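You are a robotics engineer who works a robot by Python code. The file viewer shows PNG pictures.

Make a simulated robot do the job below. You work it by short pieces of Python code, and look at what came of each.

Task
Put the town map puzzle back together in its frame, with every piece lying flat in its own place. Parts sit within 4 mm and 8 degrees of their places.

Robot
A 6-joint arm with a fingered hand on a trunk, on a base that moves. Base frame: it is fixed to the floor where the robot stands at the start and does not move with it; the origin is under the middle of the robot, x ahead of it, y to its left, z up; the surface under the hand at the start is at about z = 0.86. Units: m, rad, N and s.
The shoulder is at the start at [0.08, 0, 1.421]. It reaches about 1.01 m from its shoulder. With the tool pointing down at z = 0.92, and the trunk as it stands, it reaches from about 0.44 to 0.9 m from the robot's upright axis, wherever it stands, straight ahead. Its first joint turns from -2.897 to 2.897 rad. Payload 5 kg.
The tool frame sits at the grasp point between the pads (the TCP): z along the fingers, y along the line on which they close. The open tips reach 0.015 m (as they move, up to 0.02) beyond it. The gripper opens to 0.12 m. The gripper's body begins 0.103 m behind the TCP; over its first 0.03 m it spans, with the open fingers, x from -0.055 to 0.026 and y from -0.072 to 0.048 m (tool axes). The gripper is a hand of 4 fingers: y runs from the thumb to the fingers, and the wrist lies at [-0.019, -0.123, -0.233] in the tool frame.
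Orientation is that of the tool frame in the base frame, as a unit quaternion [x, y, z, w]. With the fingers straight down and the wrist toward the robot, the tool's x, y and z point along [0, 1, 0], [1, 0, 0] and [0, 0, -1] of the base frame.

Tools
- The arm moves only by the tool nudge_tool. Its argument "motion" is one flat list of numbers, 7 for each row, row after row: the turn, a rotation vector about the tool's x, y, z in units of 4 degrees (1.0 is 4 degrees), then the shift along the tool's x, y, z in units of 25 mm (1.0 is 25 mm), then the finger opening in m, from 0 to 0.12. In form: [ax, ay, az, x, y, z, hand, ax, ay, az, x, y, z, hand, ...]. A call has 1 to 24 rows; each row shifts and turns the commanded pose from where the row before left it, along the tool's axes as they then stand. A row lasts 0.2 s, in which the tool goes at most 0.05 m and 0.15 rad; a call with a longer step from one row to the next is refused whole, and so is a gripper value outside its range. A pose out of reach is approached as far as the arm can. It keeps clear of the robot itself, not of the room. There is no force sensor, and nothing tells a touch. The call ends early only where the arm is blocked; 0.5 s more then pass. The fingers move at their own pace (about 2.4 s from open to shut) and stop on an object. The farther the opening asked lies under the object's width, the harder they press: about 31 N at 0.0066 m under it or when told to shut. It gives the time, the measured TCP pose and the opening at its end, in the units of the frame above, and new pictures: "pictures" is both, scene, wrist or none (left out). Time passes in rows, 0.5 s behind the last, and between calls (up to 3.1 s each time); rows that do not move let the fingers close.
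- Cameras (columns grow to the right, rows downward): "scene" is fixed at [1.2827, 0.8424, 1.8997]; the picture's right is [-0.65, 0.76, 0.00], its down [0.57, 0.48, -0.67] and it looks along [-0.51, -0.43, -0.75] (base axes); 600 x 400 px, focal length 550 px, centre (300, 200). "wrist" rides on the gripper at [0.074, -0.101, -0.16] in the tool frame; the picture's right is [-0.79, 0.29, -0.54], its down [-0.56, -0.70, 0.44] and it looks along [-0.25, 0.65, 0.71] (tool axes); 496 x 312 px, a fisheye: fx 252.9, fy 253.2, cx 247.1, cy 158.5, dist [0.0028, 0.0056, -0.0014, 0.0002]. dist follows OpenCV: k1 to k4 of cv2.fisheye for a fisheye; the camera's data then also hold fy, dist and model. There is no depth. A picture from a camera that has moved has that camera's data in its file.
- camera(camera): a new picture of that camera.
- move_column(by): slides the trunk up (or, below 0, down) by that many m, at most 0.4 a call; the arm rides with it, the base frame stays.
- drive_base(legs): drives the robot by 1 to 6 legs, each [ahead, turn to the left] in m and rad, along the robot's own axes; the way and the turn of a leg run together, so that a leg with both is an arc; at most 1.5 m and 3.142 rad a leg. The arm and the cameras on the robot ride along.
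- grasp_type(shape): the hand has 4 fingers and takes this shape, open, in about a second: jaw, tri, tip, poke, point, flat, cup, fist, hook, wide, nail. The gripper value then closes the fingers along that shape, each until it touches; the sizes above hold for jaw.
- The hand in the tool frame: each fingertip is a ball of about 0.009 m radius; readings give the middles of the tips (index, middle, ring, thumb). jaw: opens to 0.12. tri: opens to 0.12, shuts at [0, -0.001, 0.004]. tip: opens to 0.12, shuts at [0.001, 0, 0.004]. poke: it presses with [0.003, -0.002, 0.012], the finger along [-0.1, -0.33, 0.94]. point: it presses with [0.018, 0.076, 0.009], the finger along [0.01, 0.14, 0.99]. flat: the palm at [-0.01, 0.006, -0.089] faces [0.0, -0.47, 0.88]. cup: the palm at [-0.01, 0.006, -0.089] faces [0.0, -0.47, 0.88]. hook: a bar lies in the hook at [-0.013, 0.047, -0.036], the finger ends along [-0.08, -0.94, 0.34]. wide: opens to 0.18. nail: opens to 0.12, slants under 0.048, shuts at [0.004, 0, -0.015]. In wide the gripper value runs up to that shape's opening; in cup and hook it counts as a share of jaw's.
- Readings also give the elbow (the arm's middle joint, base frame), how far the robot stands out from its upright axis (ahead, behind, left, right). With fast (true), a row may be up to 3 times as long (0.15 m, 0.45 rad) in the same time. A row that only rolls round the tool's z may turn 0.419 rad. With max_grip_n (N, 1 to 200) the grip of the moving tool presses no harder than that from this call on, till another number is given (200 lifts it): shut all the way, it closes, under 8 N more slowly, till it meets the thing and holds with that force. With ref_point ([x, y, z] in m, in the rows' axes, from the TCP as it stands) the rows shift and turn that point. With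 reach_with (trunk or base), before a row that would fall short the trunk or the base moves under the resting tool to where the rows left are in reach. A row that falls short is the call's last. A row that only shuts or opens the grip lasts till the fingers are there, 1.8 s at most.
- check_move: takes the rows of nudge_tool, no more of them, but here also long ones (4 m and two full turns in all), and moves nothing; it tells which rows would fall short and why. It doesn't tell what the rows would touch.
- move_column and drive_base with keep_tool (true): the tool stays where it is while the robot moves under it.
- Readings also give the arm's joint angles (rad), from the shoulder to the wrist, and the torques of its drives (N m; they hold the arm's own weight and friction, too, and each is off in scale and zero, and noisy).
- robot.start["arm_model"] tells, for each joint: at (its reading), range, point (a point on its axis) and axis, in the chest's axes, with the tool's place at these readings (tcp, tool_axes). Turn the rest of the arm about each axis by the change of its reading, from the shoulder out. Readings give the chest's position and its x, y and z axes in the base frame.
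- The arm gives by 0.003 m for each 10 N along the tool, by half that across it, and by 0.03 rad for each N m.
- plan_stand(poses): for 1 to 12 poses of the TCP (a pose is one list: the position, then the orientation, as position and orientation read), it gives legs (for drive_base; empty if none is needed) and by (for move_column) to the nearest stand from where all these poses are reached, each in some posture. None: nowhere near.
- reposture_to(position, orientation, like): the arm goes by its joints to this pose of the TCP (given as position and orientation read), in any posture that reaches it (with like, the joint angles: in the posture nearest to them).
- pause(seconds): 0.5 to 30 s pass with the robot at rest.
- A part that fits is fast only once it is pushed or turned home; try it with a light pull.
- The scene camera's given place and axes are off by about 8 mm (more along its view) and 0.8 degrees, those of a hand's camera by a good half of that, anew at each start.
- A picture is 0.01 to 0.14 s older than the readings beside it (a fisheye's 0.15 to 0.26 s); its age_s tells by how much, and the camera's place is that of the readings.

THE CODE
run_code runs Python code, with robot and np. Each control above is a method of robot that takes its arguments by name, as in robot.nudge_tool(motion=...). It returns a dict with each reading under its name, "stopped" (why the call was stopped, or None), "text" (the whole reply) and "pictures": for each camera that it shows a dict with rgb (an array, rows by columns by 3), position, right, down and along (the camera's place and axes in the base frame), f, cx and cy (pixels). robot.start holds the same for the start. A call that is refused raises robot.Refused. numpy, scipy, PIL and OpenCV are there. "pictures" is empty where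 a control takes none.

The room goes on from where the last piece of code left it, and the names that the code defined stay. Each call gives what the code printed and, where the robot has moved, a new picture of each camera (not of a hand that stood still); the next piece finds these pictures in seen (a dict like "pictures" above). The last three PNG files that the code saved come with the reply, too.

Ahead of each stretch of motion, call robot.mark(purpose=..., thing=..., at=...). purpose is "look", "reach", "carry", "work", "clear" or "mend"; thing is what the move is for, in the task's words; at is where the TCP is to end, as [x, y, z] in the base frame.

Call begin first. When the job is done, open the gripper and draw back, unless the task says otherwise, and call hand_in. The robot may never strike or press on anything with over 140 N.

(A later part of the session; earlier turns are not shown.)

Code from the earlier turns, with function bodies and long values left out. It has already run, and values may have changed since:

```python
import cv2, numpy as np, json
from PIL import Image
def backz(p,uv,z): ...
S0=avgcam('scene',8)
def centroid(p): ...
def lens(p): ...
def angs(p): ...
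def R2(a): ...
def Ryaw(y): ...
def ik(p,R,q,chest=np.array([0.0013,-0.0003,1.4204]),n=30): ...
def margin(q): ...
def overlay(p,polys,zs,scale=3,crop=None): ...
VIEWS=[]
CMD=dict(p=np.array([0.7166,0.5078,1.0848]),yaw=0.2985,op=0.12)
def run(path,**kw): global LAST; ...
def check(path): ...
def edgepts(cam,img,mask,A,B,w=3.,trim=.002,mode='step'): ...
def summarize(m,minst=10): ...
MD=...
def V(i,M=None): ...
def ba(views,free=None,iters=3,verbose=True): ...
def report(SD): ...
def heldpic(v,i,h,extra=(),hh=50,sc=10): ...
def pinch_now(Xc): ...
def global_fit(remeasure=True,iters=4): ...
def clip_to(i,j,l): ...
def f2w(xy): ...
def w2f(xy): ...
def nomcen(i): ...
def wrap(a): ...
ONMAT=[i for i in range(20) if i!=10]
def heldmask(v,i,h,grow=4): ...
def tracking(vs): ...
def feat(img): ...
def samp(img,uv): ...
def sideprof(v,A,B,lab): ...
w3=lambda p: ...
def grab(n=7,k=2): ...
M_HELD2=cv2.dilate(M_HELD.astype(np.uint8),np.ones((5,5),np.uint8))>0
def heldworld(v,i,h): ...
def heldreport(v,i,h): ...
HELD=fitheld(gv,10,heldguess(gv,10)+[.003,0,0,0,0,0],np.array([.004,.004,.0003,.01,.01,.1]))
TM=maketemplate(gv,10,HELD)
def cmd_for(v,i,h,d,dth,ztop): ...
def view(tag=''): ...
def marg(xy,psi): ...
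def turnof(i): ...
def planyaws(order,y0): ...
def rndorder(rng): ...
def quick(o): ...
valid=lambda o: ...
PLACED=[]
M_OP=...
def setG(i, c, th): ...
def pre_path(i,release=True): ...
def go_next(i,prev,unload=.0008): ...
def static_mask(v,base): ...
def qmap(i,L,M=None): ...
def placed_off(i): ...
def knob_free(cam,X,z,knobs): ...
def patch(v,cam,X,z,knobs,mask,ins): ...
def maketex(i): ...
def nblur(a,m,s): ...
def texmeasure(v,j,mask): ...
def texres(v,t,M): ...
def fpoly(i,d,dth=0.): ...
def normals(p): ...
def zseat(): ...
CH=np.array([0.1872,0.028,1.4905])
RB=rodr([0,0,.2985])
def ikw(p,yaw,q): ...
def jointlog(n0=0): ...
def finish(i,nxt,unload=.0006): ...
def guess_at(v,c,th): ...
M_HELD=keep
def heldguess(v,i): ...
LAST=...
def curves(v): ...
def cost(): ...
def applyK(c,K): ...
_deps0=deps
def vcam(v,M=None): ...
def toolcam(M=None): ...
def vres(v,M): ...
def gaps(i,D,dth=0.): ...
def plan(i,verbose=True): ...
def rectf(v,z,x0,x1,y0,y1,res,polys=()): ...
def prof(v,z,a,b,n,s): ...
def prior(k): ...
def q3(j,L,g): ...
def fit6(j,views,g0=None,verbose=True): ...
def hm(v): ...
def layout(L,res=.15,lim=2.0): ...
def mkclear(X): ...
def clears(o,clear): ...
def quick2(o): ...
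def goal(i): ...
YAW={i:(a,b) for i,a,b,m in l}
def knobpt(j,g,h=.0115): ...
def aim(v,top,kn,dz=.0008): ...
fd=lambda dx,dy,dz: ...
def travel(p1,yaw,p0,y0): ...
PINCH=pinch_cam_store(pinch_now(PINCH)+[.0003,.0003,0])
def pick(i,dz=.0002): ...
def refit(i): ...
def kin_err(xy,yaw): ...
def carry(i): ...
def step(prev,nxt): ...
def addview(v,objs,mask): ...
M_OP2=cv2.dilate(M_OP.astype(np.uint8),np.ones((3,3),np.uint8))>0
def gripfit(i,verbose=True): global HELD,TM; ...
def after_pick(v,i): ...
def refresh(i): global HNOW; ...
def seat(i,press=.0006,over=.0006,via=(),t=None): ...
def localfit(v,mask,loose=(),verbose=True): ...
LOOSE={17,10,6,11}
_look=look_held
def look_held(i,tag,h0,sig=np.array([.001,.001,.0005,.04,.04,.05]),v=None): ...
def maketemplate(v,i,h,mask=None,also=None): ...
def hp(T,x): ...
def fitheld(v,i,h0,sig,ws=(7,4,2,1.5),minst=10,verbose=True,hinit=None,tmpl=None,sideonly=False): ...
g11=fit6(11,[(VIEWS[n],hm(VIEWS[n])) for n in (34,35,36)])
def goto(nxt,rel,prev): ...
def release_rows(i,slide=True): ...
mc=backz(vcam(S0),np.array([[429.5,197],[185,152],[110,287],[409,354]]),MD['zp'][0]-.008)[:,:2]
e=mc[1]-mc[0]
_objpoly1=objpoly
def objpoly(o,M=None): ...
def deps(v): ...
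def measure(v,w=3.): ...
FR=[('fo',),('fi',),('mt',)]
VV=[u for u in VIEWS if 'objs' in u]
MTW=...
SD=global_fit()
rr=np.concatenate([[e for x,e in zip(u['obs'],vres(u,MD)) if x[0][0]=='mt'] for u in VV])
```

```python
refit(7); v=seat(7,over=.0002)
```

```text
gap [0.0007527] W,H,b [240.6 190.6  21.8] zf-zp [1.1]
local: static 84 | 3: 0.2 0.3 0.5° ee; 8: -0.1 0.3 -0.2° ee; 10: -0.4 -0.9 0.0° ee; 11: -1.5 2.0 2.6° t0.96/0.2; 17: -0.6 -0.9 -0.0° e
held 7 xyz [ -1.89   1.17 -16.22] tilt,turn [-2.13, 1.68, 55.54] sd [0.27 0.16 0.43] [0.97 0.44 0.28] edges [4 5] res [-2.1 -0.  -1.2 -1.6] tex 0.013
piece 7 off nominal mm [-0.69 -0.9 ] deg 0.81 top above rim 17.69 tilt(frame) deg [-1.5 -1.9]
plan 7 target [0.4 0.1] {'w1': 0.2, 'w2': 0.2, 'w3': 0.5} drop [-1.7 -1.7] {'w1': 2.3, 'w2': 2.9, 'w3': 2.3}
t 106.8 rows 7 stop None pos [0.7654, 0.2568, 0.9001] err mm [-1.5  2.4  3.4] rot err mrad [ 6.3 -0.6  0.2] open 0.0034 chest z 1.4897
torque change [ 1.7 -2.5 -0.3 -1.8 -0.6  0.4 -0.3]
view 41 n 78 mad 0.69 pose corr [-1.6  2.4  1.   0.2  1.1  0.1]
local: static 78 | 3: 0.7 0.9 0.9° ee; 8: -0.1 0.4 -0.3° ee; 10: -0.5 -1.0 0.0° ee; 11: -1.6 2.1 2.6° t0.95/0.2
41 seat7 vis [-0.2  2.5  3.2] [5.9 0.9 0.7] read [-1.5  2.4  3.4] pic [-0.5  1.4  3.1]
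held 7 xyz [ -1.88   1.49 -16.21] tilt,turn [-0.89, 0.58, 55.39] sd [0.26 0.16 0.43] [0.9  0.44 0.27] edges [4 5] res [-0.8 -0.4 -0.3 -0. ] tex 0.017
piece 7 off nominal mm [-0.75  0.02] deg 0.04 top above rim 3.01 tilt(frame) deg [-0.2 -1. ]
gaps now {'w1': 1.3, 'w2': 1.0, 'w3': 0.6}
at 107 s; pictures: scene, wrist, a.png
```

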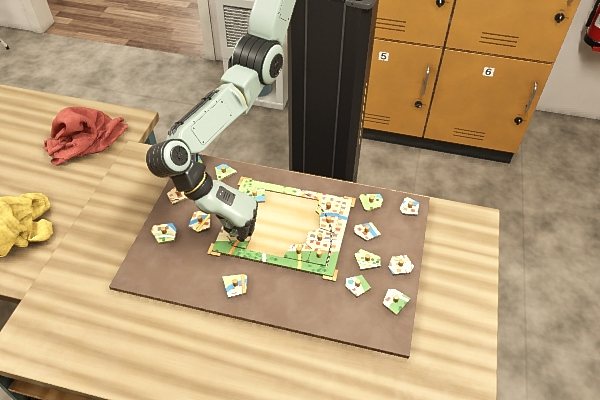

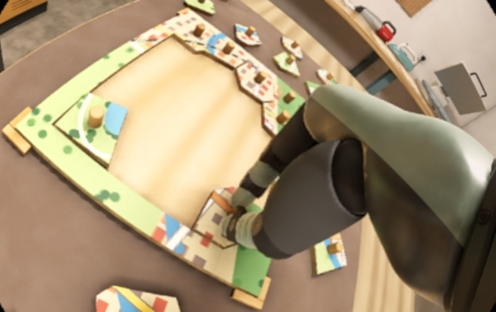

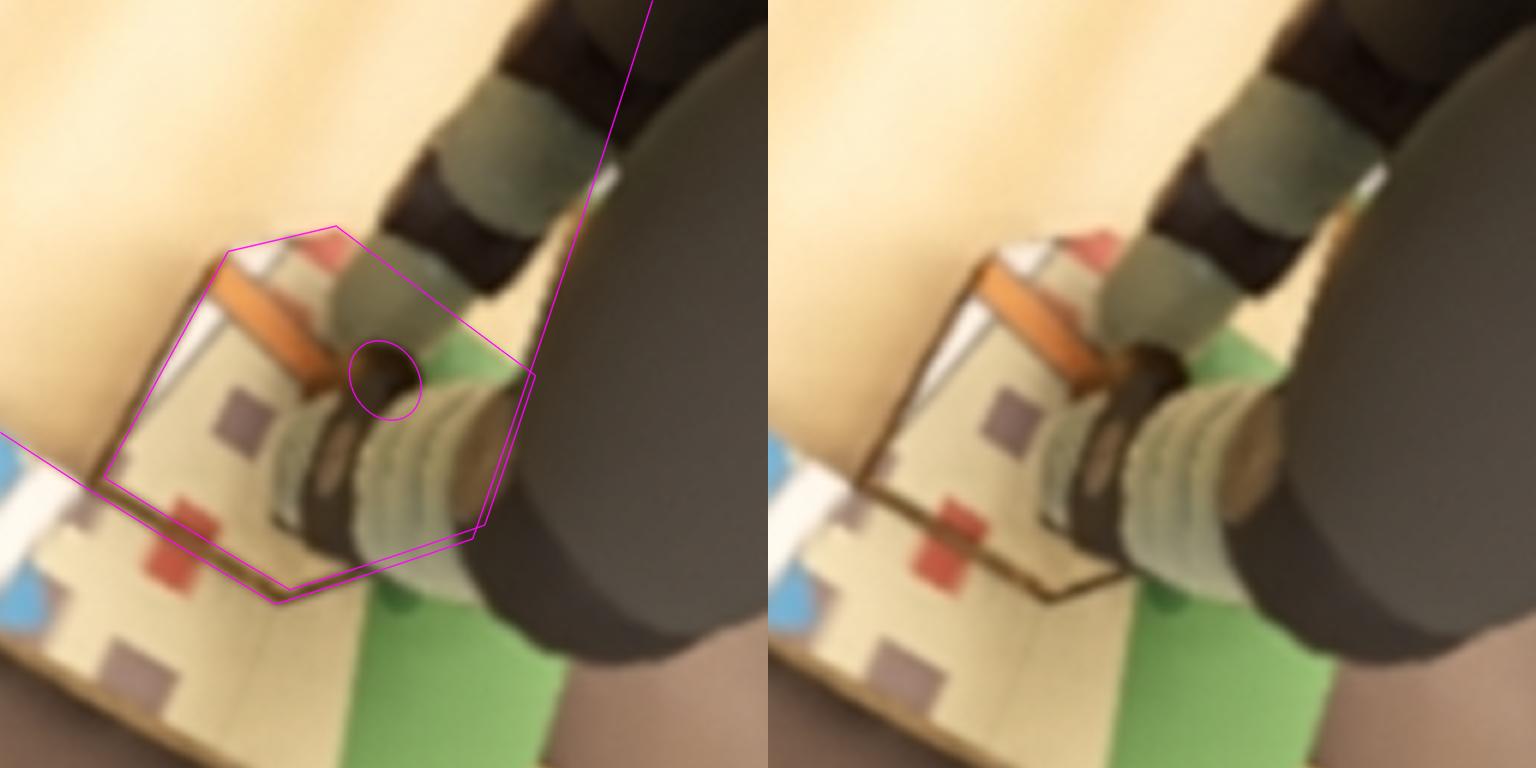

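```python
step(7,12)
```

```text
last slide [0.9 0.1]
t 109.3 rows 6 stop None pos [0.7668, 0.2564, 0.9079] err mm [-0.5  2.7  1.2] rot err mrad [ 2.9 -3.4  2.9] open 0.0271 chest z 1.4896
t 112.3 rows 13 stop None pos [0.6763, 0.6287, 0.8993] err mm [-1.5  0.9  0.2] rot err mrad [1.9 4.  1.1] open 0.0253 chest z 1.4896
view 42 n 42 mad 0.35 pose corr [ 0.4  0.8 -0.5  0.3 -1.  -0.2]
gap [0.00076538] W,H [0.24064565 0.19062968] pinch [ -0.1   1.7 -15.6]
local: static 42 | 
42 pre12 vis [-1.8  0.8  0.9] [0.7 3.1 0.1] read [-1.5  0.9  0.2] pic [-2.1  1.8  1.1]
knob in hand [ -0.7  -0.1 -20.4] edges 4
t 114.4 rows 5 stop None pos [0.6767, 0.6291, 0.895] err mm [-2.9  1.9  0.6] rot err mrad [-0.   2.   3.1] open 0.0192 chest z 1.4896
[0.0007, 0.0203, 0.0046] [0.0005, -0.0206, 0.0042] torque change [ 0.3 -0.4 -0.2 -0.6  0.   0.   0.2]
view 43 n 32 mad 0.56 pose corr [ 1.1 -1.2 -1.6  1.3  0.3 -0.4]
43 grip12 vis [-1.   1.3  0.4] [2.3 0.7 0.6] read [-2.9  1.9  0.6] pic [-2.3  1.   0.8]
held 12 xyz [  0.5    2.62 -15.29] tilt,turn [-0.16, -0.06, -92.97] sd [0.22 0.11 0.35] [0.49 0.35 0.19] edges [0 1 2 4] res [-0.1 -0.2  0.6 -0.2 -1.6 -1.  -0.1  0.8] tex 0.008
before closing [ -0.6   2.5 -15.3] moved mm [ 1.1  0.1 -0. ] deg -0.9
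grip ok True
plan 12 target [0.7 0.4] {'w3': 0.1, 7: 0.1} drop [-1.5 -1.7] {'w3': 2.2, 7: 2.2}
t 117.4 rows 13 stop None pos [0.7507, 0.2996, 0.9097] err mm [ 0.3 -0.2 -0.7] rot err mrad [ 1.7 -1.   4.6] open 0.0192 chest z 1.4896
view 44 n 66 mad 0.59 pose corr [2.3 2.2 0.9 0.8 1.9 0.6]
local: static 66 | 3: 0.5 0.7 0.5° t0.81/0.2e; 6: 0.4 -0.2 1.2° t0.98/0.3; 7: -2.4 -0.1 -0.8° t0.83/0.2ee; 8: -0.2 0.1 0.2° t0.96/0.2e; 10: -0.4 -1.2 0.1° t0.83/1.1ee; 17: -0.5 -1.1 -0.1° t0.95/0.2e
44 hov12 vis [-0.3  0.3  0.2] [3.8 0.6 3.1] read [ 0.3 -0.2 -0.7] pic [-1.1 -1.5 -0.5]
held 12 xyz [  0.86   2.52 -15.47] tilt,turn [-0.01, 0.37, -93.38] sd [0.33 0.16 0.44] [1.03 0.81 0.36] edges [0 1 2] res [-0.6 -0.1  0.6  0.7  0.2  0.6] tex 0.017
piece 12 off nominal mm [-1.04 -0.82] deg -0.23 top above rim 14.56 tilt(frame) deg [0.2 0.3]
gaps now {'w3': 1.3, 7: -0.8}
at 117 s; pictures: scene, wrist, p.png, g.png, a.png
```

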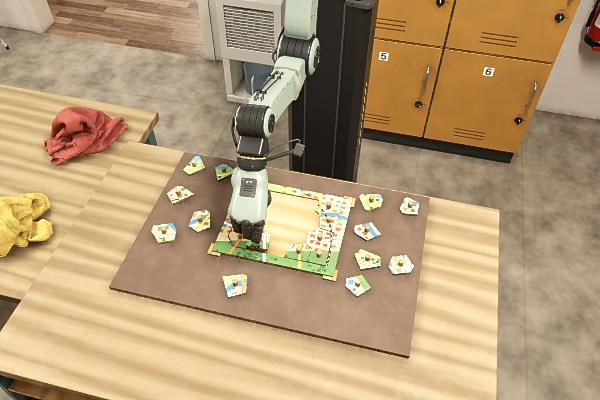

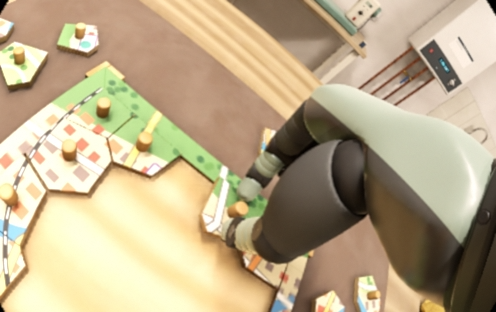

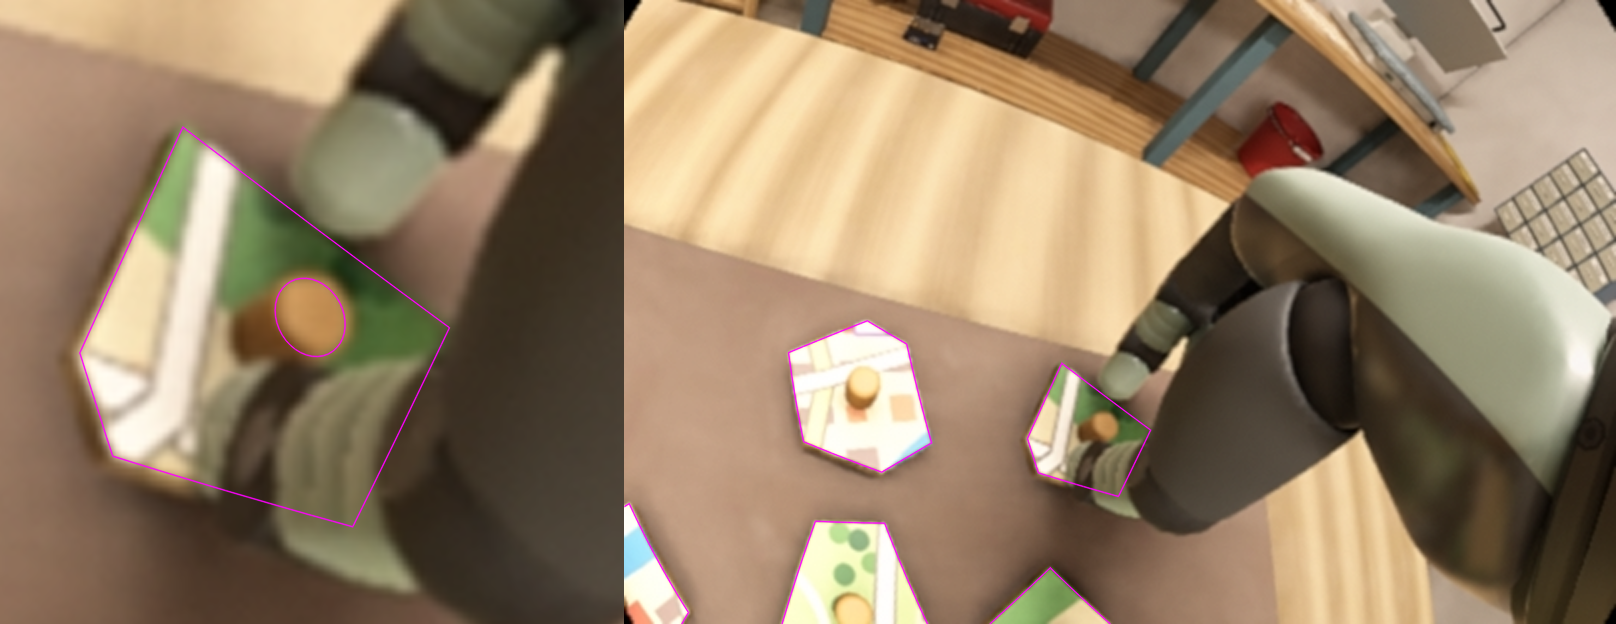

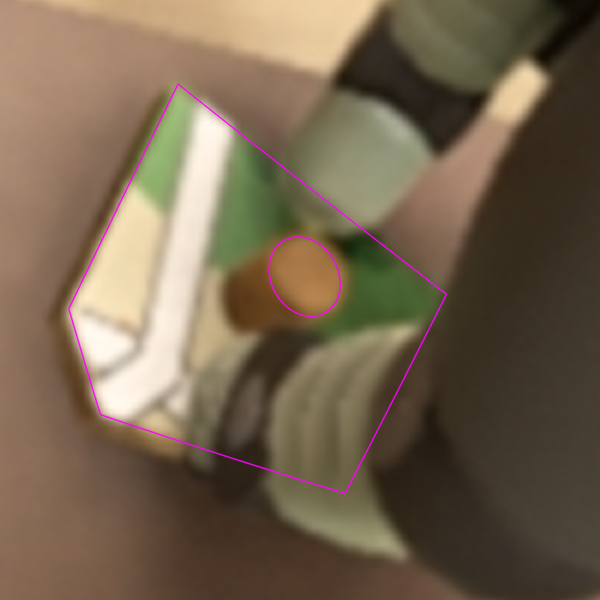

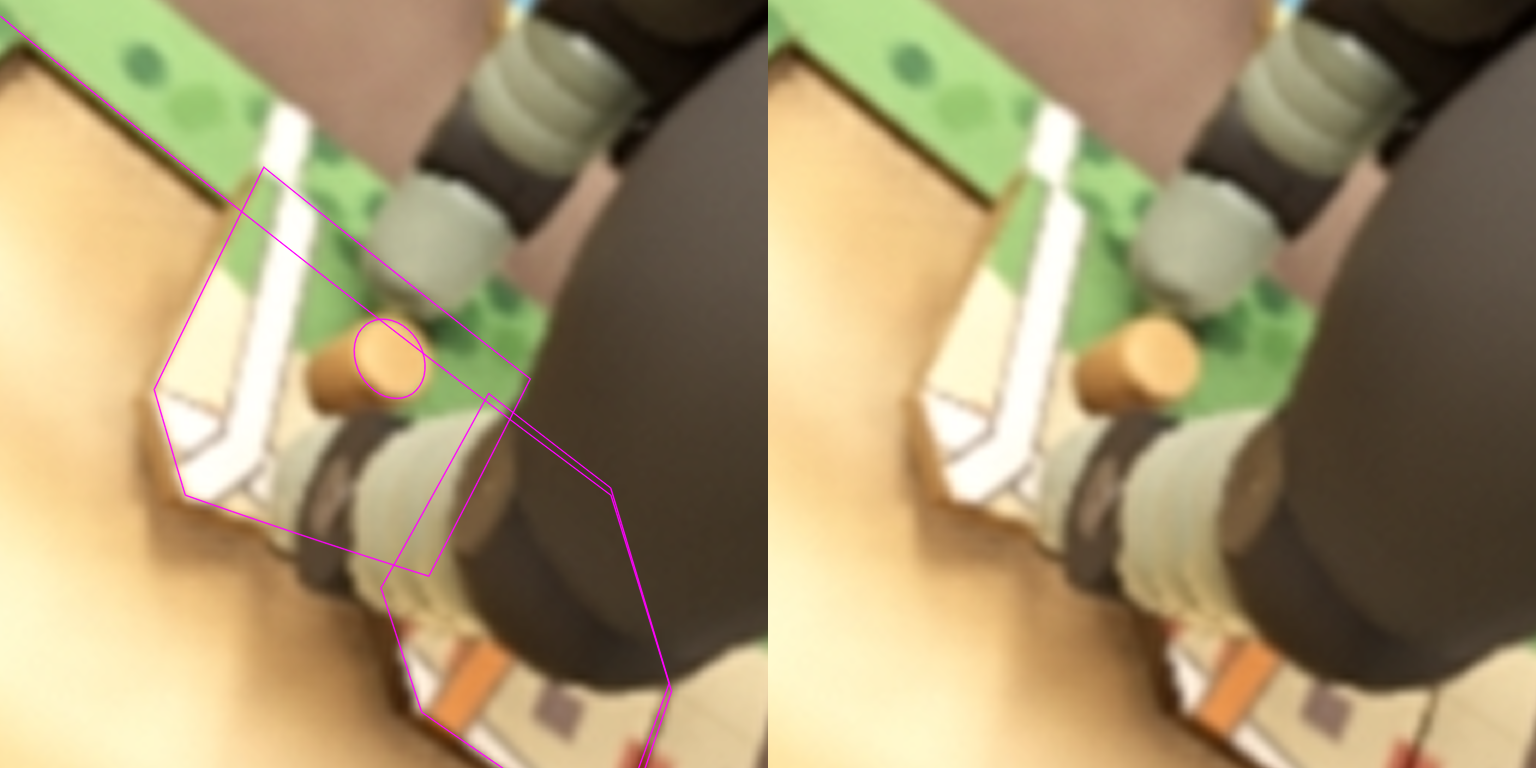

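```python
M_HELD_K,M_HELD2_K=M_HELD,M_HELD2; M_HELD,M_HELD2=M_OP,M_OP2
refit(12); v=seat(12,press=.0002,over=.0003,t=np.array([.0011,.0003]))
```

```text
gap [0.0007619] W,H,b [240.6 190.6  21.7] zf-zp [1.1]
local: static 66 | 3: 0.6 0.6 0.4° t0.81/0.2e; 6: 0.4 -0.2 1.2° t0.98/0.3; 7: -2.6 -0.1 -0.7° t0.97/0.2ee; 8: -0.2 0.1 0.2° t0.96/0.2e; 10: -0.4 -1.3 0.2° t0.83/1.1ee; 17: -0.5 -1.1 -0.2° t0.95/0.2e
held 12 xyz [  0.63   2.58 -15.52] tilt,turn [0.71, 0.79, -93.58] sd [0.27 0.16 0.43] [0.79 0.54 0.24] edges [0 1 2] res [-0.5 -0.1  0.6  0.6 -0.1  0.5] tex 0.017
piece 12 off nominal mm [-1.07 -1.06] deg -0.45 top above rim 14.53 tilt(frame) deg [0.8 0.8]
plan 12 target [-2.   0.5] {'w3': 0.0, 7: -0.0} drop [-4.4 -1.7] {'w3': 2.2, 7: 2.2}
t 119.2 rows 7 stop None pos [0.7526, 0.3002, 0.8987] err mm [-0.2  2.   0. ] rot err mrad [ 1.7 -1.  -3.1] open 0.0192 chest z 1.4896
torque change [ 0.   0.6 -0.6  0.8  0.1 -0.1  0.2]
view 45 n 60 mad 0.55 pose corr [ 0.5  0.6  0.4  0.9 -0.8 -0.6]
local: static 60 | 3: 0.7 0.6 0.2° t0.79/0.3e; 6: 0.4 -0.3 1.2° t0.99/0.2; 7: -0.3 0.4 0.3° t0.97/0.2ee; 8: -0.3 -0.0 0.3° t0.95/0.2ee; 10: -0.5 -1.4 0.2° ee; 17: -0.6 -1.1 -0.2° t0.95/0.2e
45 seat12 vis [-0.5  1.   0.1] [ 3.6 -1.6 -3.6] read [-0.2  2.   0. ] pic [-1.4  1.7  0.7]
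held 12 xyz [  0.76   2.63 -15.64] tilt,turn [-0.32, 0.34, -93.55] sd [0.26 0.15 0.42] [0.81 0.55 0.24] edges [0 1 2] res [-0.1 -0.3  0.7  0.8  0.1  0.3] tex 0.015
piece 12 off nominal mm [0.66 0.7 ] deg -0.36 top above rim 2.64 tilt(frame) deg [-0.2  0.1]
gaps now {'w3': -0.3, 7: -0.5}
at 119 s; pictures: scene, wrist, a.png
```

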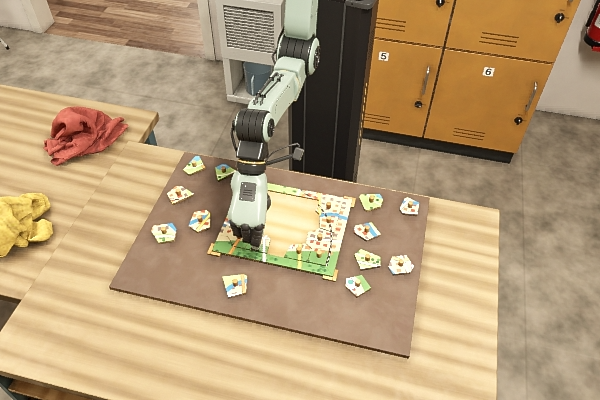

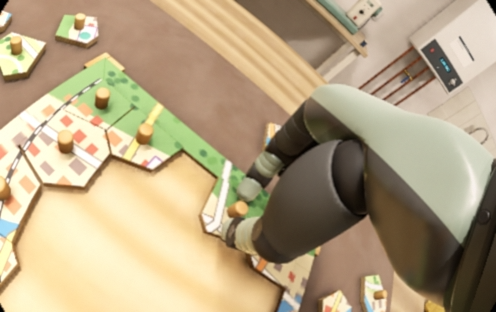

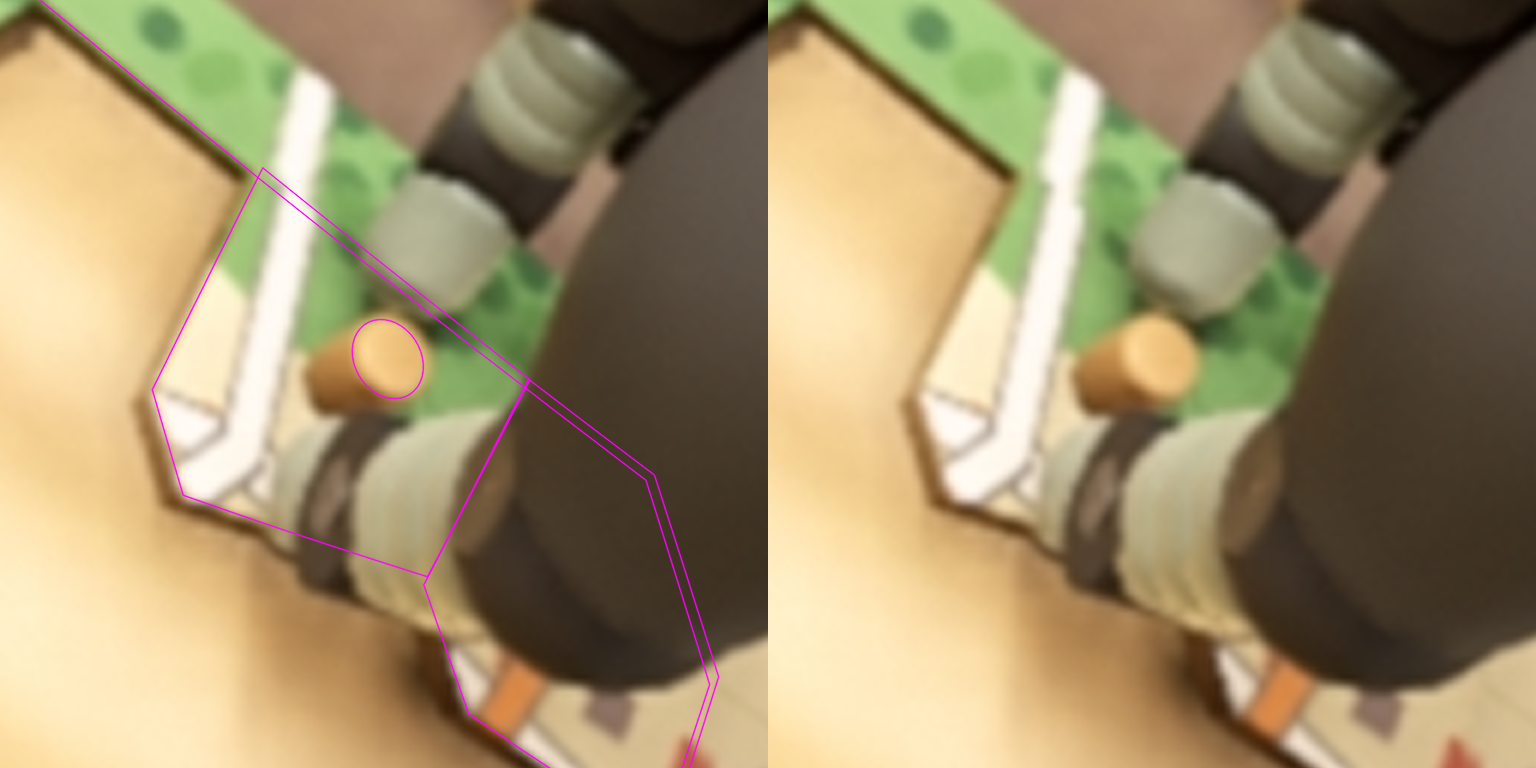

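```python
M_HELD,M_HELD2=M_HELD_K,M_HELD2_K
def pick(i,dz=.0015):
    v=VIEWS[-1]; c=np.r_[centroid(V(i)),MD['zp'][0]]; p1=aim(v,c,c,dz); y=CMD['yaw']
    path=[(p1+[0,0,.0008],y,.024),(p1,y,.024),(p1,y,0.),(p1,y,0.),(p1,y,0.)]
    robot.mark(purpose='reach',thing='puzzle piece %d'%i,at=p1.tolist())
    r=run(path,max_grip_n=6); print(r['fingertips'][0],r['fingertips'][3],'torque change',(np.array(r['joint torques'])-v['read']['joint torques']).round(1)); maketex(i); ONMAT.remove(i); v=view('grip%d'%i)
    after_pick(v,i); pn=pinch_now(PINCH)
    ok=.003<r['opening']<.012 and abs(HELD[1]-pn[1])<.0022 and len(v['hobs'])>=4 and np.abs(HELD[:2]-heldguess(v,i)[:2]).max()<.003
    print('grip ok',ok); os.replace('a.png','g.png'); return ok
import os
rel=release_rows(12,slide=False); rel=[(p,y,.034 if o else 0.) for p,y,o in rel]
if goto(9,rel,12) and pick(9): carry(9)
```

```text
t 121.5 rows 6 stop None pos [0.7521, 0.3004, 0.909] err mm [-0.7  2.2  1.1] rot err mrad [ 3.5 -2.  -3.1] open 0.0346 chest z 1.4896
t 123.3 rows 7 stop None pos [0.866, 0.3354, 0.9001] err mm [-0.8  2.1  0.8] rot err mrad [-0.8  2.7  0. ] open 0.0226 chest z 1.4896
view 46 n 36 mad 0.74 pose corr [ 1.2  1.8 -0.8 -1.4 -0.9  0.8]
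gap [0.00077111] W,H [0.24065874 0.19066461] pinch [ -0.2   1.6 -15.6]
local: static 36 | 3: 0.4 0.3 0.3° t0.76/0.3; 12: 0.3 0.2 -0.0° t0.99/0.3
46 pre9 vis [-1.2  0.8  0.8] [-2.2  1.7 -0.2] read [-0.8  2.1  0.8] pic [0.2 1.6 0.1]
knob in hand [ -0.1   1.5 -20.7] edges 5
t 125.2 rows 5 stop None pos [0.8666, 0.3339, 0.8957] err mm [-0.3  0.7 -0.1] rot err mrad [-1.7  1.   0. ] open 0.0071 chest z 1.4896
[0.0019, 0.0103, 0.0054] [-0.0002, -0.016, 0.0031] torque change [-1.3 -1.2  1.4 -0.7 -0.1 -0.3  0.1]
view 47 n 24 mad 0.49 pose corr [ 0.9  1.6 -1.6  0.4  1.7  0.5]
47 grip9 vis [-1.   1.5  0.6] [-2.6  1.1 -1.2] read [-0.3  0.7 -0.1] pic [-1.4 -0.2  0.1]
held 9 xyz [ -1.62   1.85 -17.03] tilt,turn [0.24, -0.29, -31.44] sd [0.19 0.11 0.33] [0.45 0.31 0.18] edges [0 1 2 4] res [ 0.9 -1.1  1.5  0.6  0.1 -0.3  0.3 -0.7] tex 0.017
before closing [ -0.7   1.1 -16.9] moved mm [-0.9  0.7 -0.1] deg 0.5
grip ok True
plan 9 target [0.4 0.8] {'w1': 0.2, 7: 0.2} drop [-1.7 -1.1] {'w1': 2.3, 7: 2.2}
t 127.5 rows 9 stop None pos [0.7227, 0.2266, 0.9114] err mm [-0.1  0.4 -0.1] rot err mrad [-2.8  0.  -1.8] open 0.0067 chest z 1.4896
view 48 n 42 mad 0.56 pose corr [ 1.1 -0.3 -1.5 -0.2 -0.2 -0.5]
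local: static 42 | 3: 0.4 0.6 0.4° t0.74/0.3ee; 6: 0.4 -0.2 1.2° t0.98/0.5; 7: 0.1 0.4 -0.4° t0.90/0.3e; 8: -0.3 -0.0 0.2° t0.96/0.2ee; 10: -0.6 -1.2 0.3° ee; 11: -1.5 1.9 2.7° t0.95/0.2e; 12: 0.4 -0.1 -0.2° t0.99/0.2ee; 17: -0.5 -1.1 -0.2° e
48 hov9 vis [-0.5  0.9  0.3] [-3.5  2.  -2.4] read [-0.1  0.4 -0.1] pic [-0.1  0.9  0.6]
held 9 xyz [ -1.32   1.77 -17.58] tilt,turn [2.24, -0.33, -30.21] sd [0.24 0.14 0.38] [0.71 0.5  0.25] edges [0 1 2] res [-1.2 -0.7  0.9  0.3 -0.6 -0.3] tex 0.021
piece 9 off nominal mm [-1.16 -0.28] deg 1.09 top above rim 13.68 tilt(frame) deg [ 1.7 -1.1]
gaps now {'w1': 1.2, 7: 0.8}
at 127 s; pictures: scene, wrist, p.png, g.png, a.png
```

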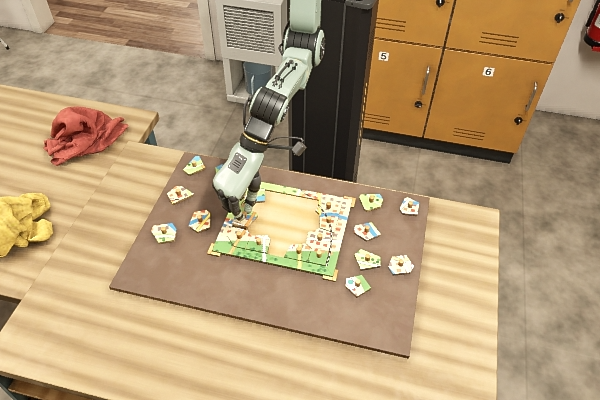

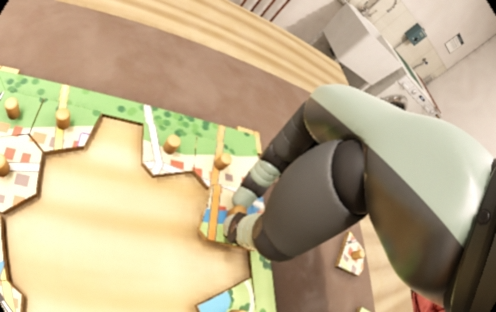

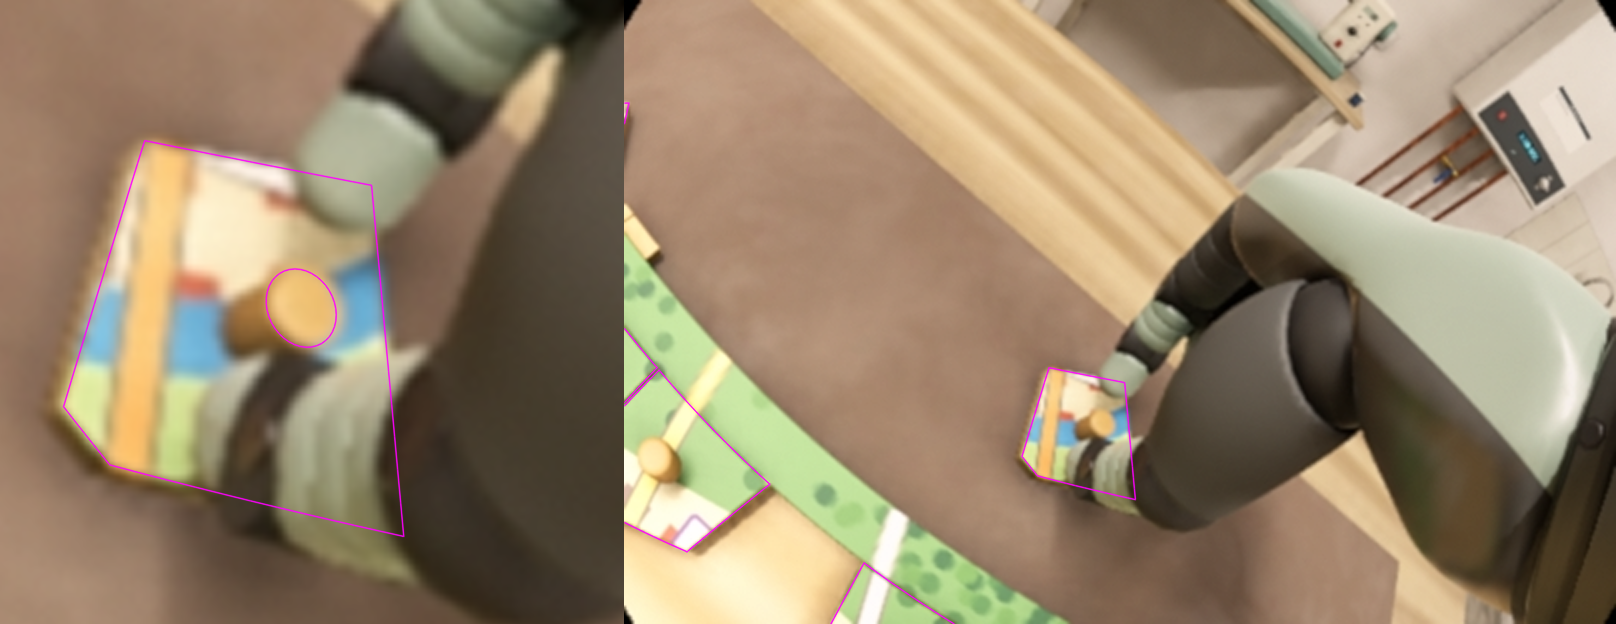

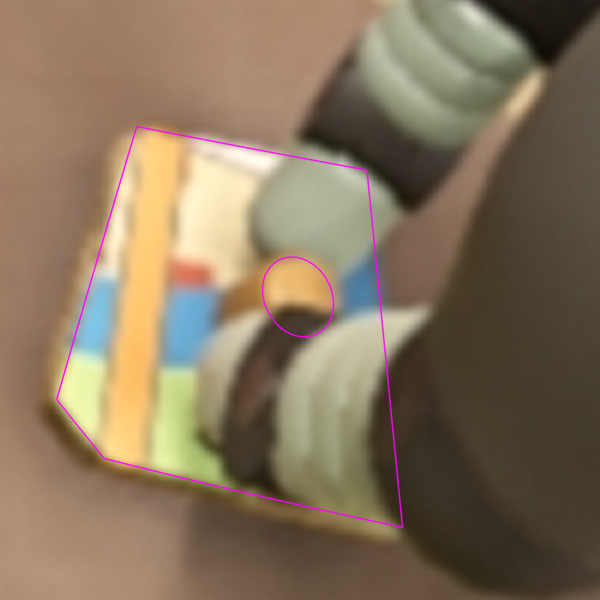

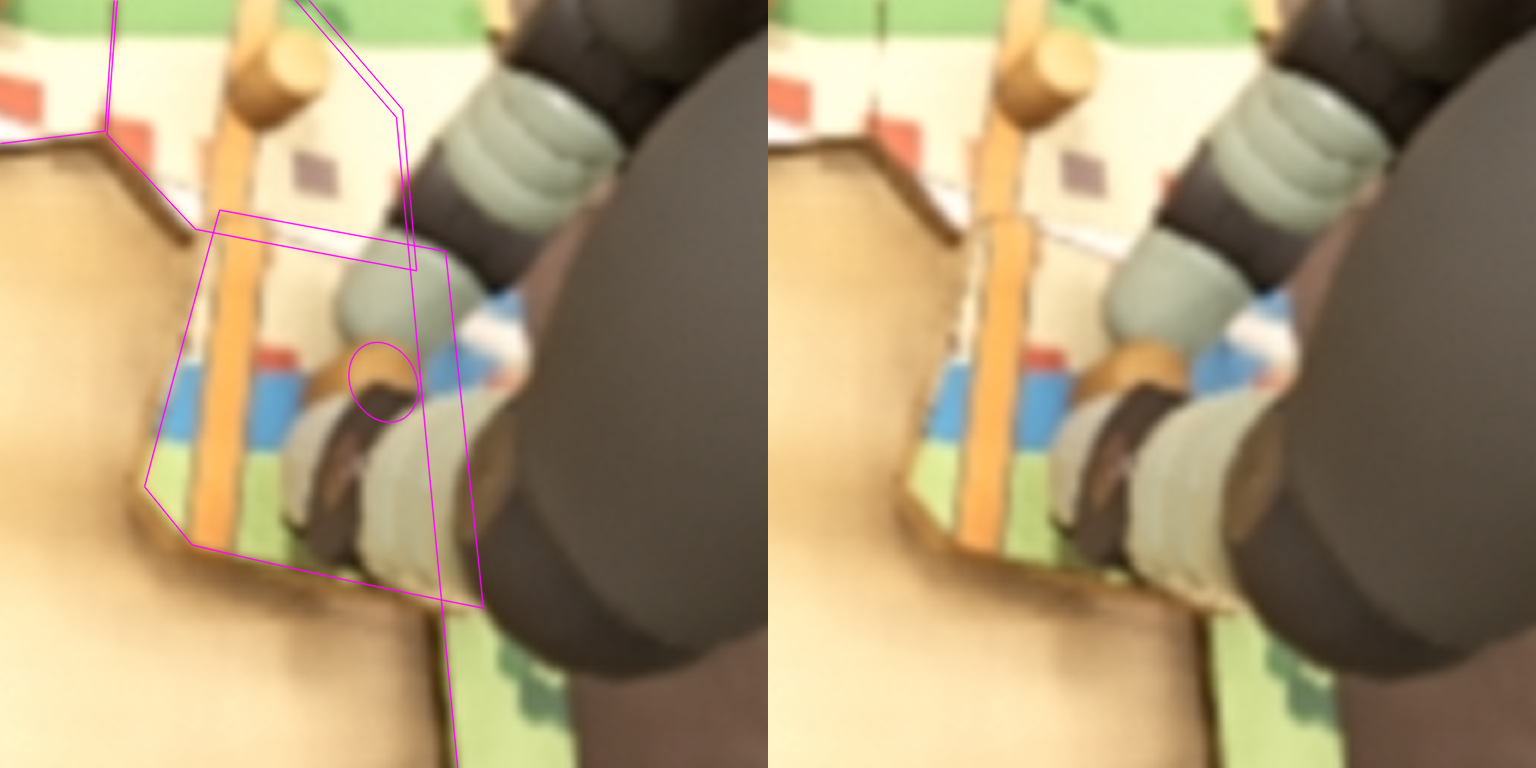

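```python
refit(9); v=seat(9,over=.0003)
```

```text
gap [0.00077459] W,H,b [240.7 190.7  21.7] zf-zp [1.1]
local: static 42 | 3: 0.4 0.6 0.4° t0.74/0.3ee; 6: 0.4 -0.2 1.2° t0.98/0.5; 7: 0.1 0.4 -0.6° t0.90/0.3e; 8: -0.3 -0.0 0.2° t0.96/0.2ee; 10: -0.6 -1.3 0.4° ee; 11: -1.5 1.9 2.7° t0.95/0.2e; 12: 0.4 -0.1 -0.2° t0.99/0.2ee; 17: -0.5 -1.1 -0.2° e
held 9 xyz [ -1.32   1.74 -17.56] tilt,turn [2.23, -0.36, -30.19] sd [0.24 0.14 0.38] [0.71 0.5  0.25] edges [0 1 2] res [-1.1 -0.6  0.9  0.3 -0.6 -0.4] tex 0.021
piece 9 off nominal mm [-1.14 -0.31] deg 1.09 top above rim 13.69 tilt(frame) deg [ 1.7 -1.1]
plan 9 target [0.4 0.7] {'w1': 0.2, 7: 0.1} drop [-1.6 -1.3] {'w1': 2.2, 7: 2.2}
t 129.2 rows 7 stop None pos [0.7239, 0.2262, 0.8999] err mm [-0.8  1.  -0.3] rot err mrad [-4.1  4.3  1.6] open 0.0067 chest z 1.4896
torque change [-0.2 -0.4  0.2  1.   0.   0.1  0.3]
view 49 n 40 mad 0.49 pose corr [ 1.  -1.  -2.2  0.6  0.7  0.5]
local: static 40 | 3: 0.5 0.6 0.4° t0.73/0.4ee; 7: 0.2 0.3 -0.7° t0.90/0.2e; 8: -0.3 -0.0 0.2° t0.96/0.2ee; 10: -0.6 -1.2 0.4° e; 11: -1.4 1.9 2.9° t0.95/0.3e; 12: 0.4 -0.1 -0.2° t0.98/0.1ee
49 seat9 vis [-0.9  1.1  0.1] [-4.2  2.1  0.2] read [-0.8  1.  -0.3] pic [-1.1  0.1 -0.7]
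held 9 xyz [ -0.86   1.55 -18.17] tilt,turn [1.8, -1.11, -29.97] sd [0.22 0.13 0.36] [0.7  0.5  0.24] edges [0 1 2] res [ 0.   0.3  1.1  0.8 -0.5 -0.1] tex 0.022
piece 9 off nominal mm [0.68 1.03] deg 0.38 top above rim 1.58 tilt(frame) deg [ 0.9 -1.6]
gaps now {'w1': -0.3, 7: -0.5}
at 129 s; pictures: scene, wrist, a.png
```

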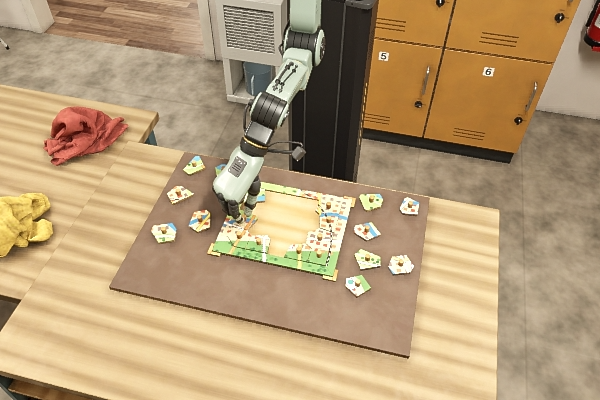

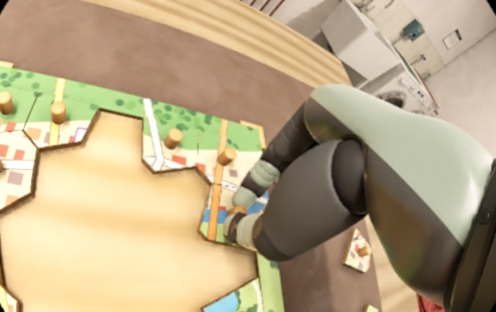

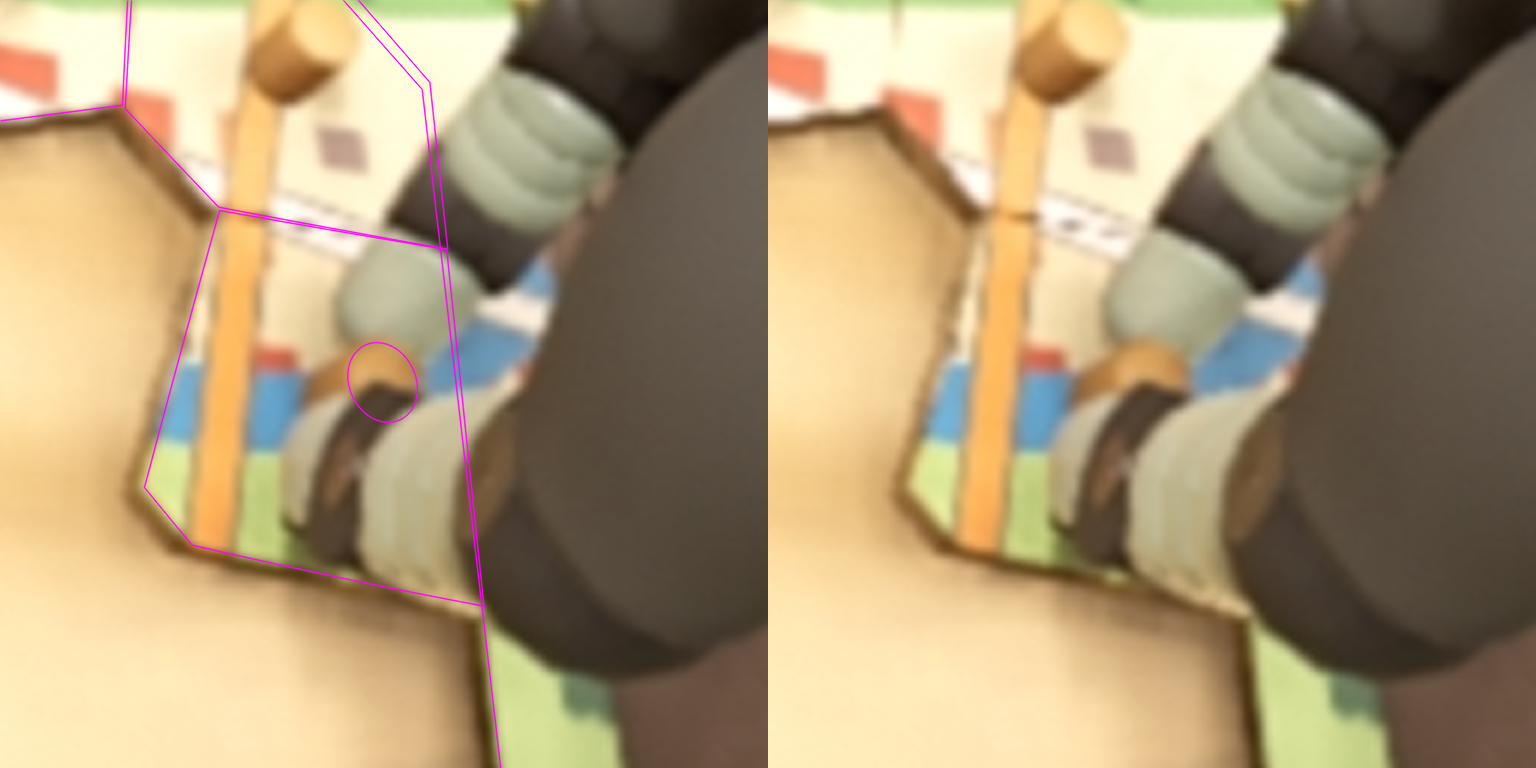

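```python
g1=np.arange(-.012,.01201,.00015); DG=np.stack(np.meshgrid(g1,g1),-1).reshape(-1,2)
def look_held(i,tag,h0,sig=None,v=None):
    h0=np.array(h0); hh=h0.copy(); hh[2]=HELD[2]
    if tag=='seat': LOOSE.update(j for j in PLACED if np.linalg.norm(nomcen(j)-nomcen(i))<.11)
    return _look(i,tag,hh,np.array([.0012,.0012,.00025,.04,.04,.05]),v)
def refresh(i):
    global HNOW
    gripfit(i,False); v=VIEWS[-1]; localfit(v,heldmask(v,i,HNOW,4),verbose=False)
    HNOW=fitheld(v,i,HELD,np.array([.0012,.0012,.00025,.04,.04,.05]),ws=(3,2,1.5),tmpl=TM,sideonly=True); heldreport(v,i,HNOW)
refresh(9)
if goto(0,release_rows(9,slide=False),9) and pick(0): carry(0)
```

```text
held 9 xyz [ -1.33   1.77 -17.23] tilt,turn [1.24, -0.63, -30.18] sd [0.16 0.1  0.23] [0.69 0.47 0.23] edges [0 1 2] res [-0.   0.1  1.1  0.9 -0.6 -0.4] tex 0.022
piece 9 off nominal mm [0.28 0.72] deg 0.16 top above rim 2.51 tilt(frame) deg [ 0.6 -0.9]
t 131.7 rows 6 stop None pos [0.7234, 0.227, 0.909] err mm [-1.3  1.8 -0.4] rot err mrad [-4.1  4.3  1.6] open 0.0234 chest z 1.4896
t 134.1 rows 10 stop None pos [0.6665, -0.0013, 0.898] err mm [-2.1  0.8 -0.3] rot err mrad [-0.6  2.8  2.6] open 0.0234 chest z 1.4896
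view 50 n 56 mad 0.73 pose corr [ 1.   0.7 -1.1 -0.4 -0.1  0.1]
gap [0.00078134] W,H [0.2406809  0.19066973] pinch [ -0.2   1.6 -15.6]
local: static 56 | 7: 0.1 0.1 -0.7° e; 9: 0.4 -0.7 0.6° t0.82/0.4e; 11: -1.3 1.9 2.8° t0.96/0.2
50 pre0 vis [-1.3  1.3 -0.8] [1.8 1.2 3.1] read [-2.1  0.8 -0.3] pic [-0.9  1.5 -0.9]
knob in hand [  0.2   0.2 -18.1] edges 2
t 136.6 rows 5 stop None pos [0.6687, -0.0024, 0.896] err mm [-0.9  0.8 -1.3] rot err mrad [-0.6  2.8  1.5] open 0.0071 chest z 1.4896
[0.0024, 0.0095, 0.005] [-0.0005, -0.0163, 0.0022] torque change [ 0.3  1.   0.3  0.   0.1 -0.1 -0.1]
view 51 n 56 mad 0.53 pose corr [-0.3 -0.9  0.7  0.6 -0.2 -0.1]
51 grip0 vis [-0.5  0.1 -0.6] [0.4 0.2 0.9] read [-0.9  0.8 -1.3] pic [-1.1  0.3 -0.5]
held 0 xyz [ -1.43   2.71 -17.07] tilt,turn [-0.55, 0.39, -23.38] sd [0.17 0.1  0.29] [0.46 0.4  0.18] edges [0 1 2 4] res [ 0.2  0.1 -1.4 -1.7  2.9  1.4 -0.3  0.5] tex 0.011
before closing [ -0.3   3.1 -17.3] moved mm [-1.1 -0.4  0.2] deg 2.7
grip ok True
plan 0 target [-3.7  1.2] {'w1': 4.3, 11: -0.6, 9: -0.6} drop [-12.    0.5] {'w1': 12.6, 11: 1.7, 9: 1.7}
t 139.3 rows 11 stop None pos [0.673, 0.2241, 0.9104] err mm [-0.9  2.  -0.7] rot err mrad [5.3 2.8 5.8] open 0.0071 chest z 1.4896
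view 52 n 64 mad 0.49 pose corr [-3.3 -5.8  2.8 -0.1  0.4  1.5]
local: static 64 | 3: 0.4 0.7 0.3° t0.79/0.3e; 7: -0.1 0.3 -0.8° t0.89/0.2e; 8: -0.3 -0.1 0.4° t0.96/0.2; 9: 0.1 -0.7 0.8° t0.95/0.2e; 11: -1.2 1.8 2.7° t0.80/0.4e; 12: 0.2 0.0 -0.2° t0.99/0.2eee
52 hov0 vis [-1.1  1.1  1.4] [-0.6 -4.4  5.2] read [-0.9  2.  -0.7] pic [-1.   0.7 -0.1]
held 0 xyz [ -1.45   2.72 -17.13] tilt,turn [-1.68, 2.07, -23.51] sd [0.23 0.15 0.24] [1.05 0.92 0.43] edges [0 1] res [-0.1  1.7 -1.3 -0.5] tex 0.014
piece 0 off nominal mm [-11.44   0.95] deg 0.17 top above rim 14.78 tilt(frame) deg [0.8 2.3]
gaps now {'w1': 12.0, 11: 2.3, 9: 1.0}
at 139 s; pictures: scene, wrist, p.png, g.png, a.png
```

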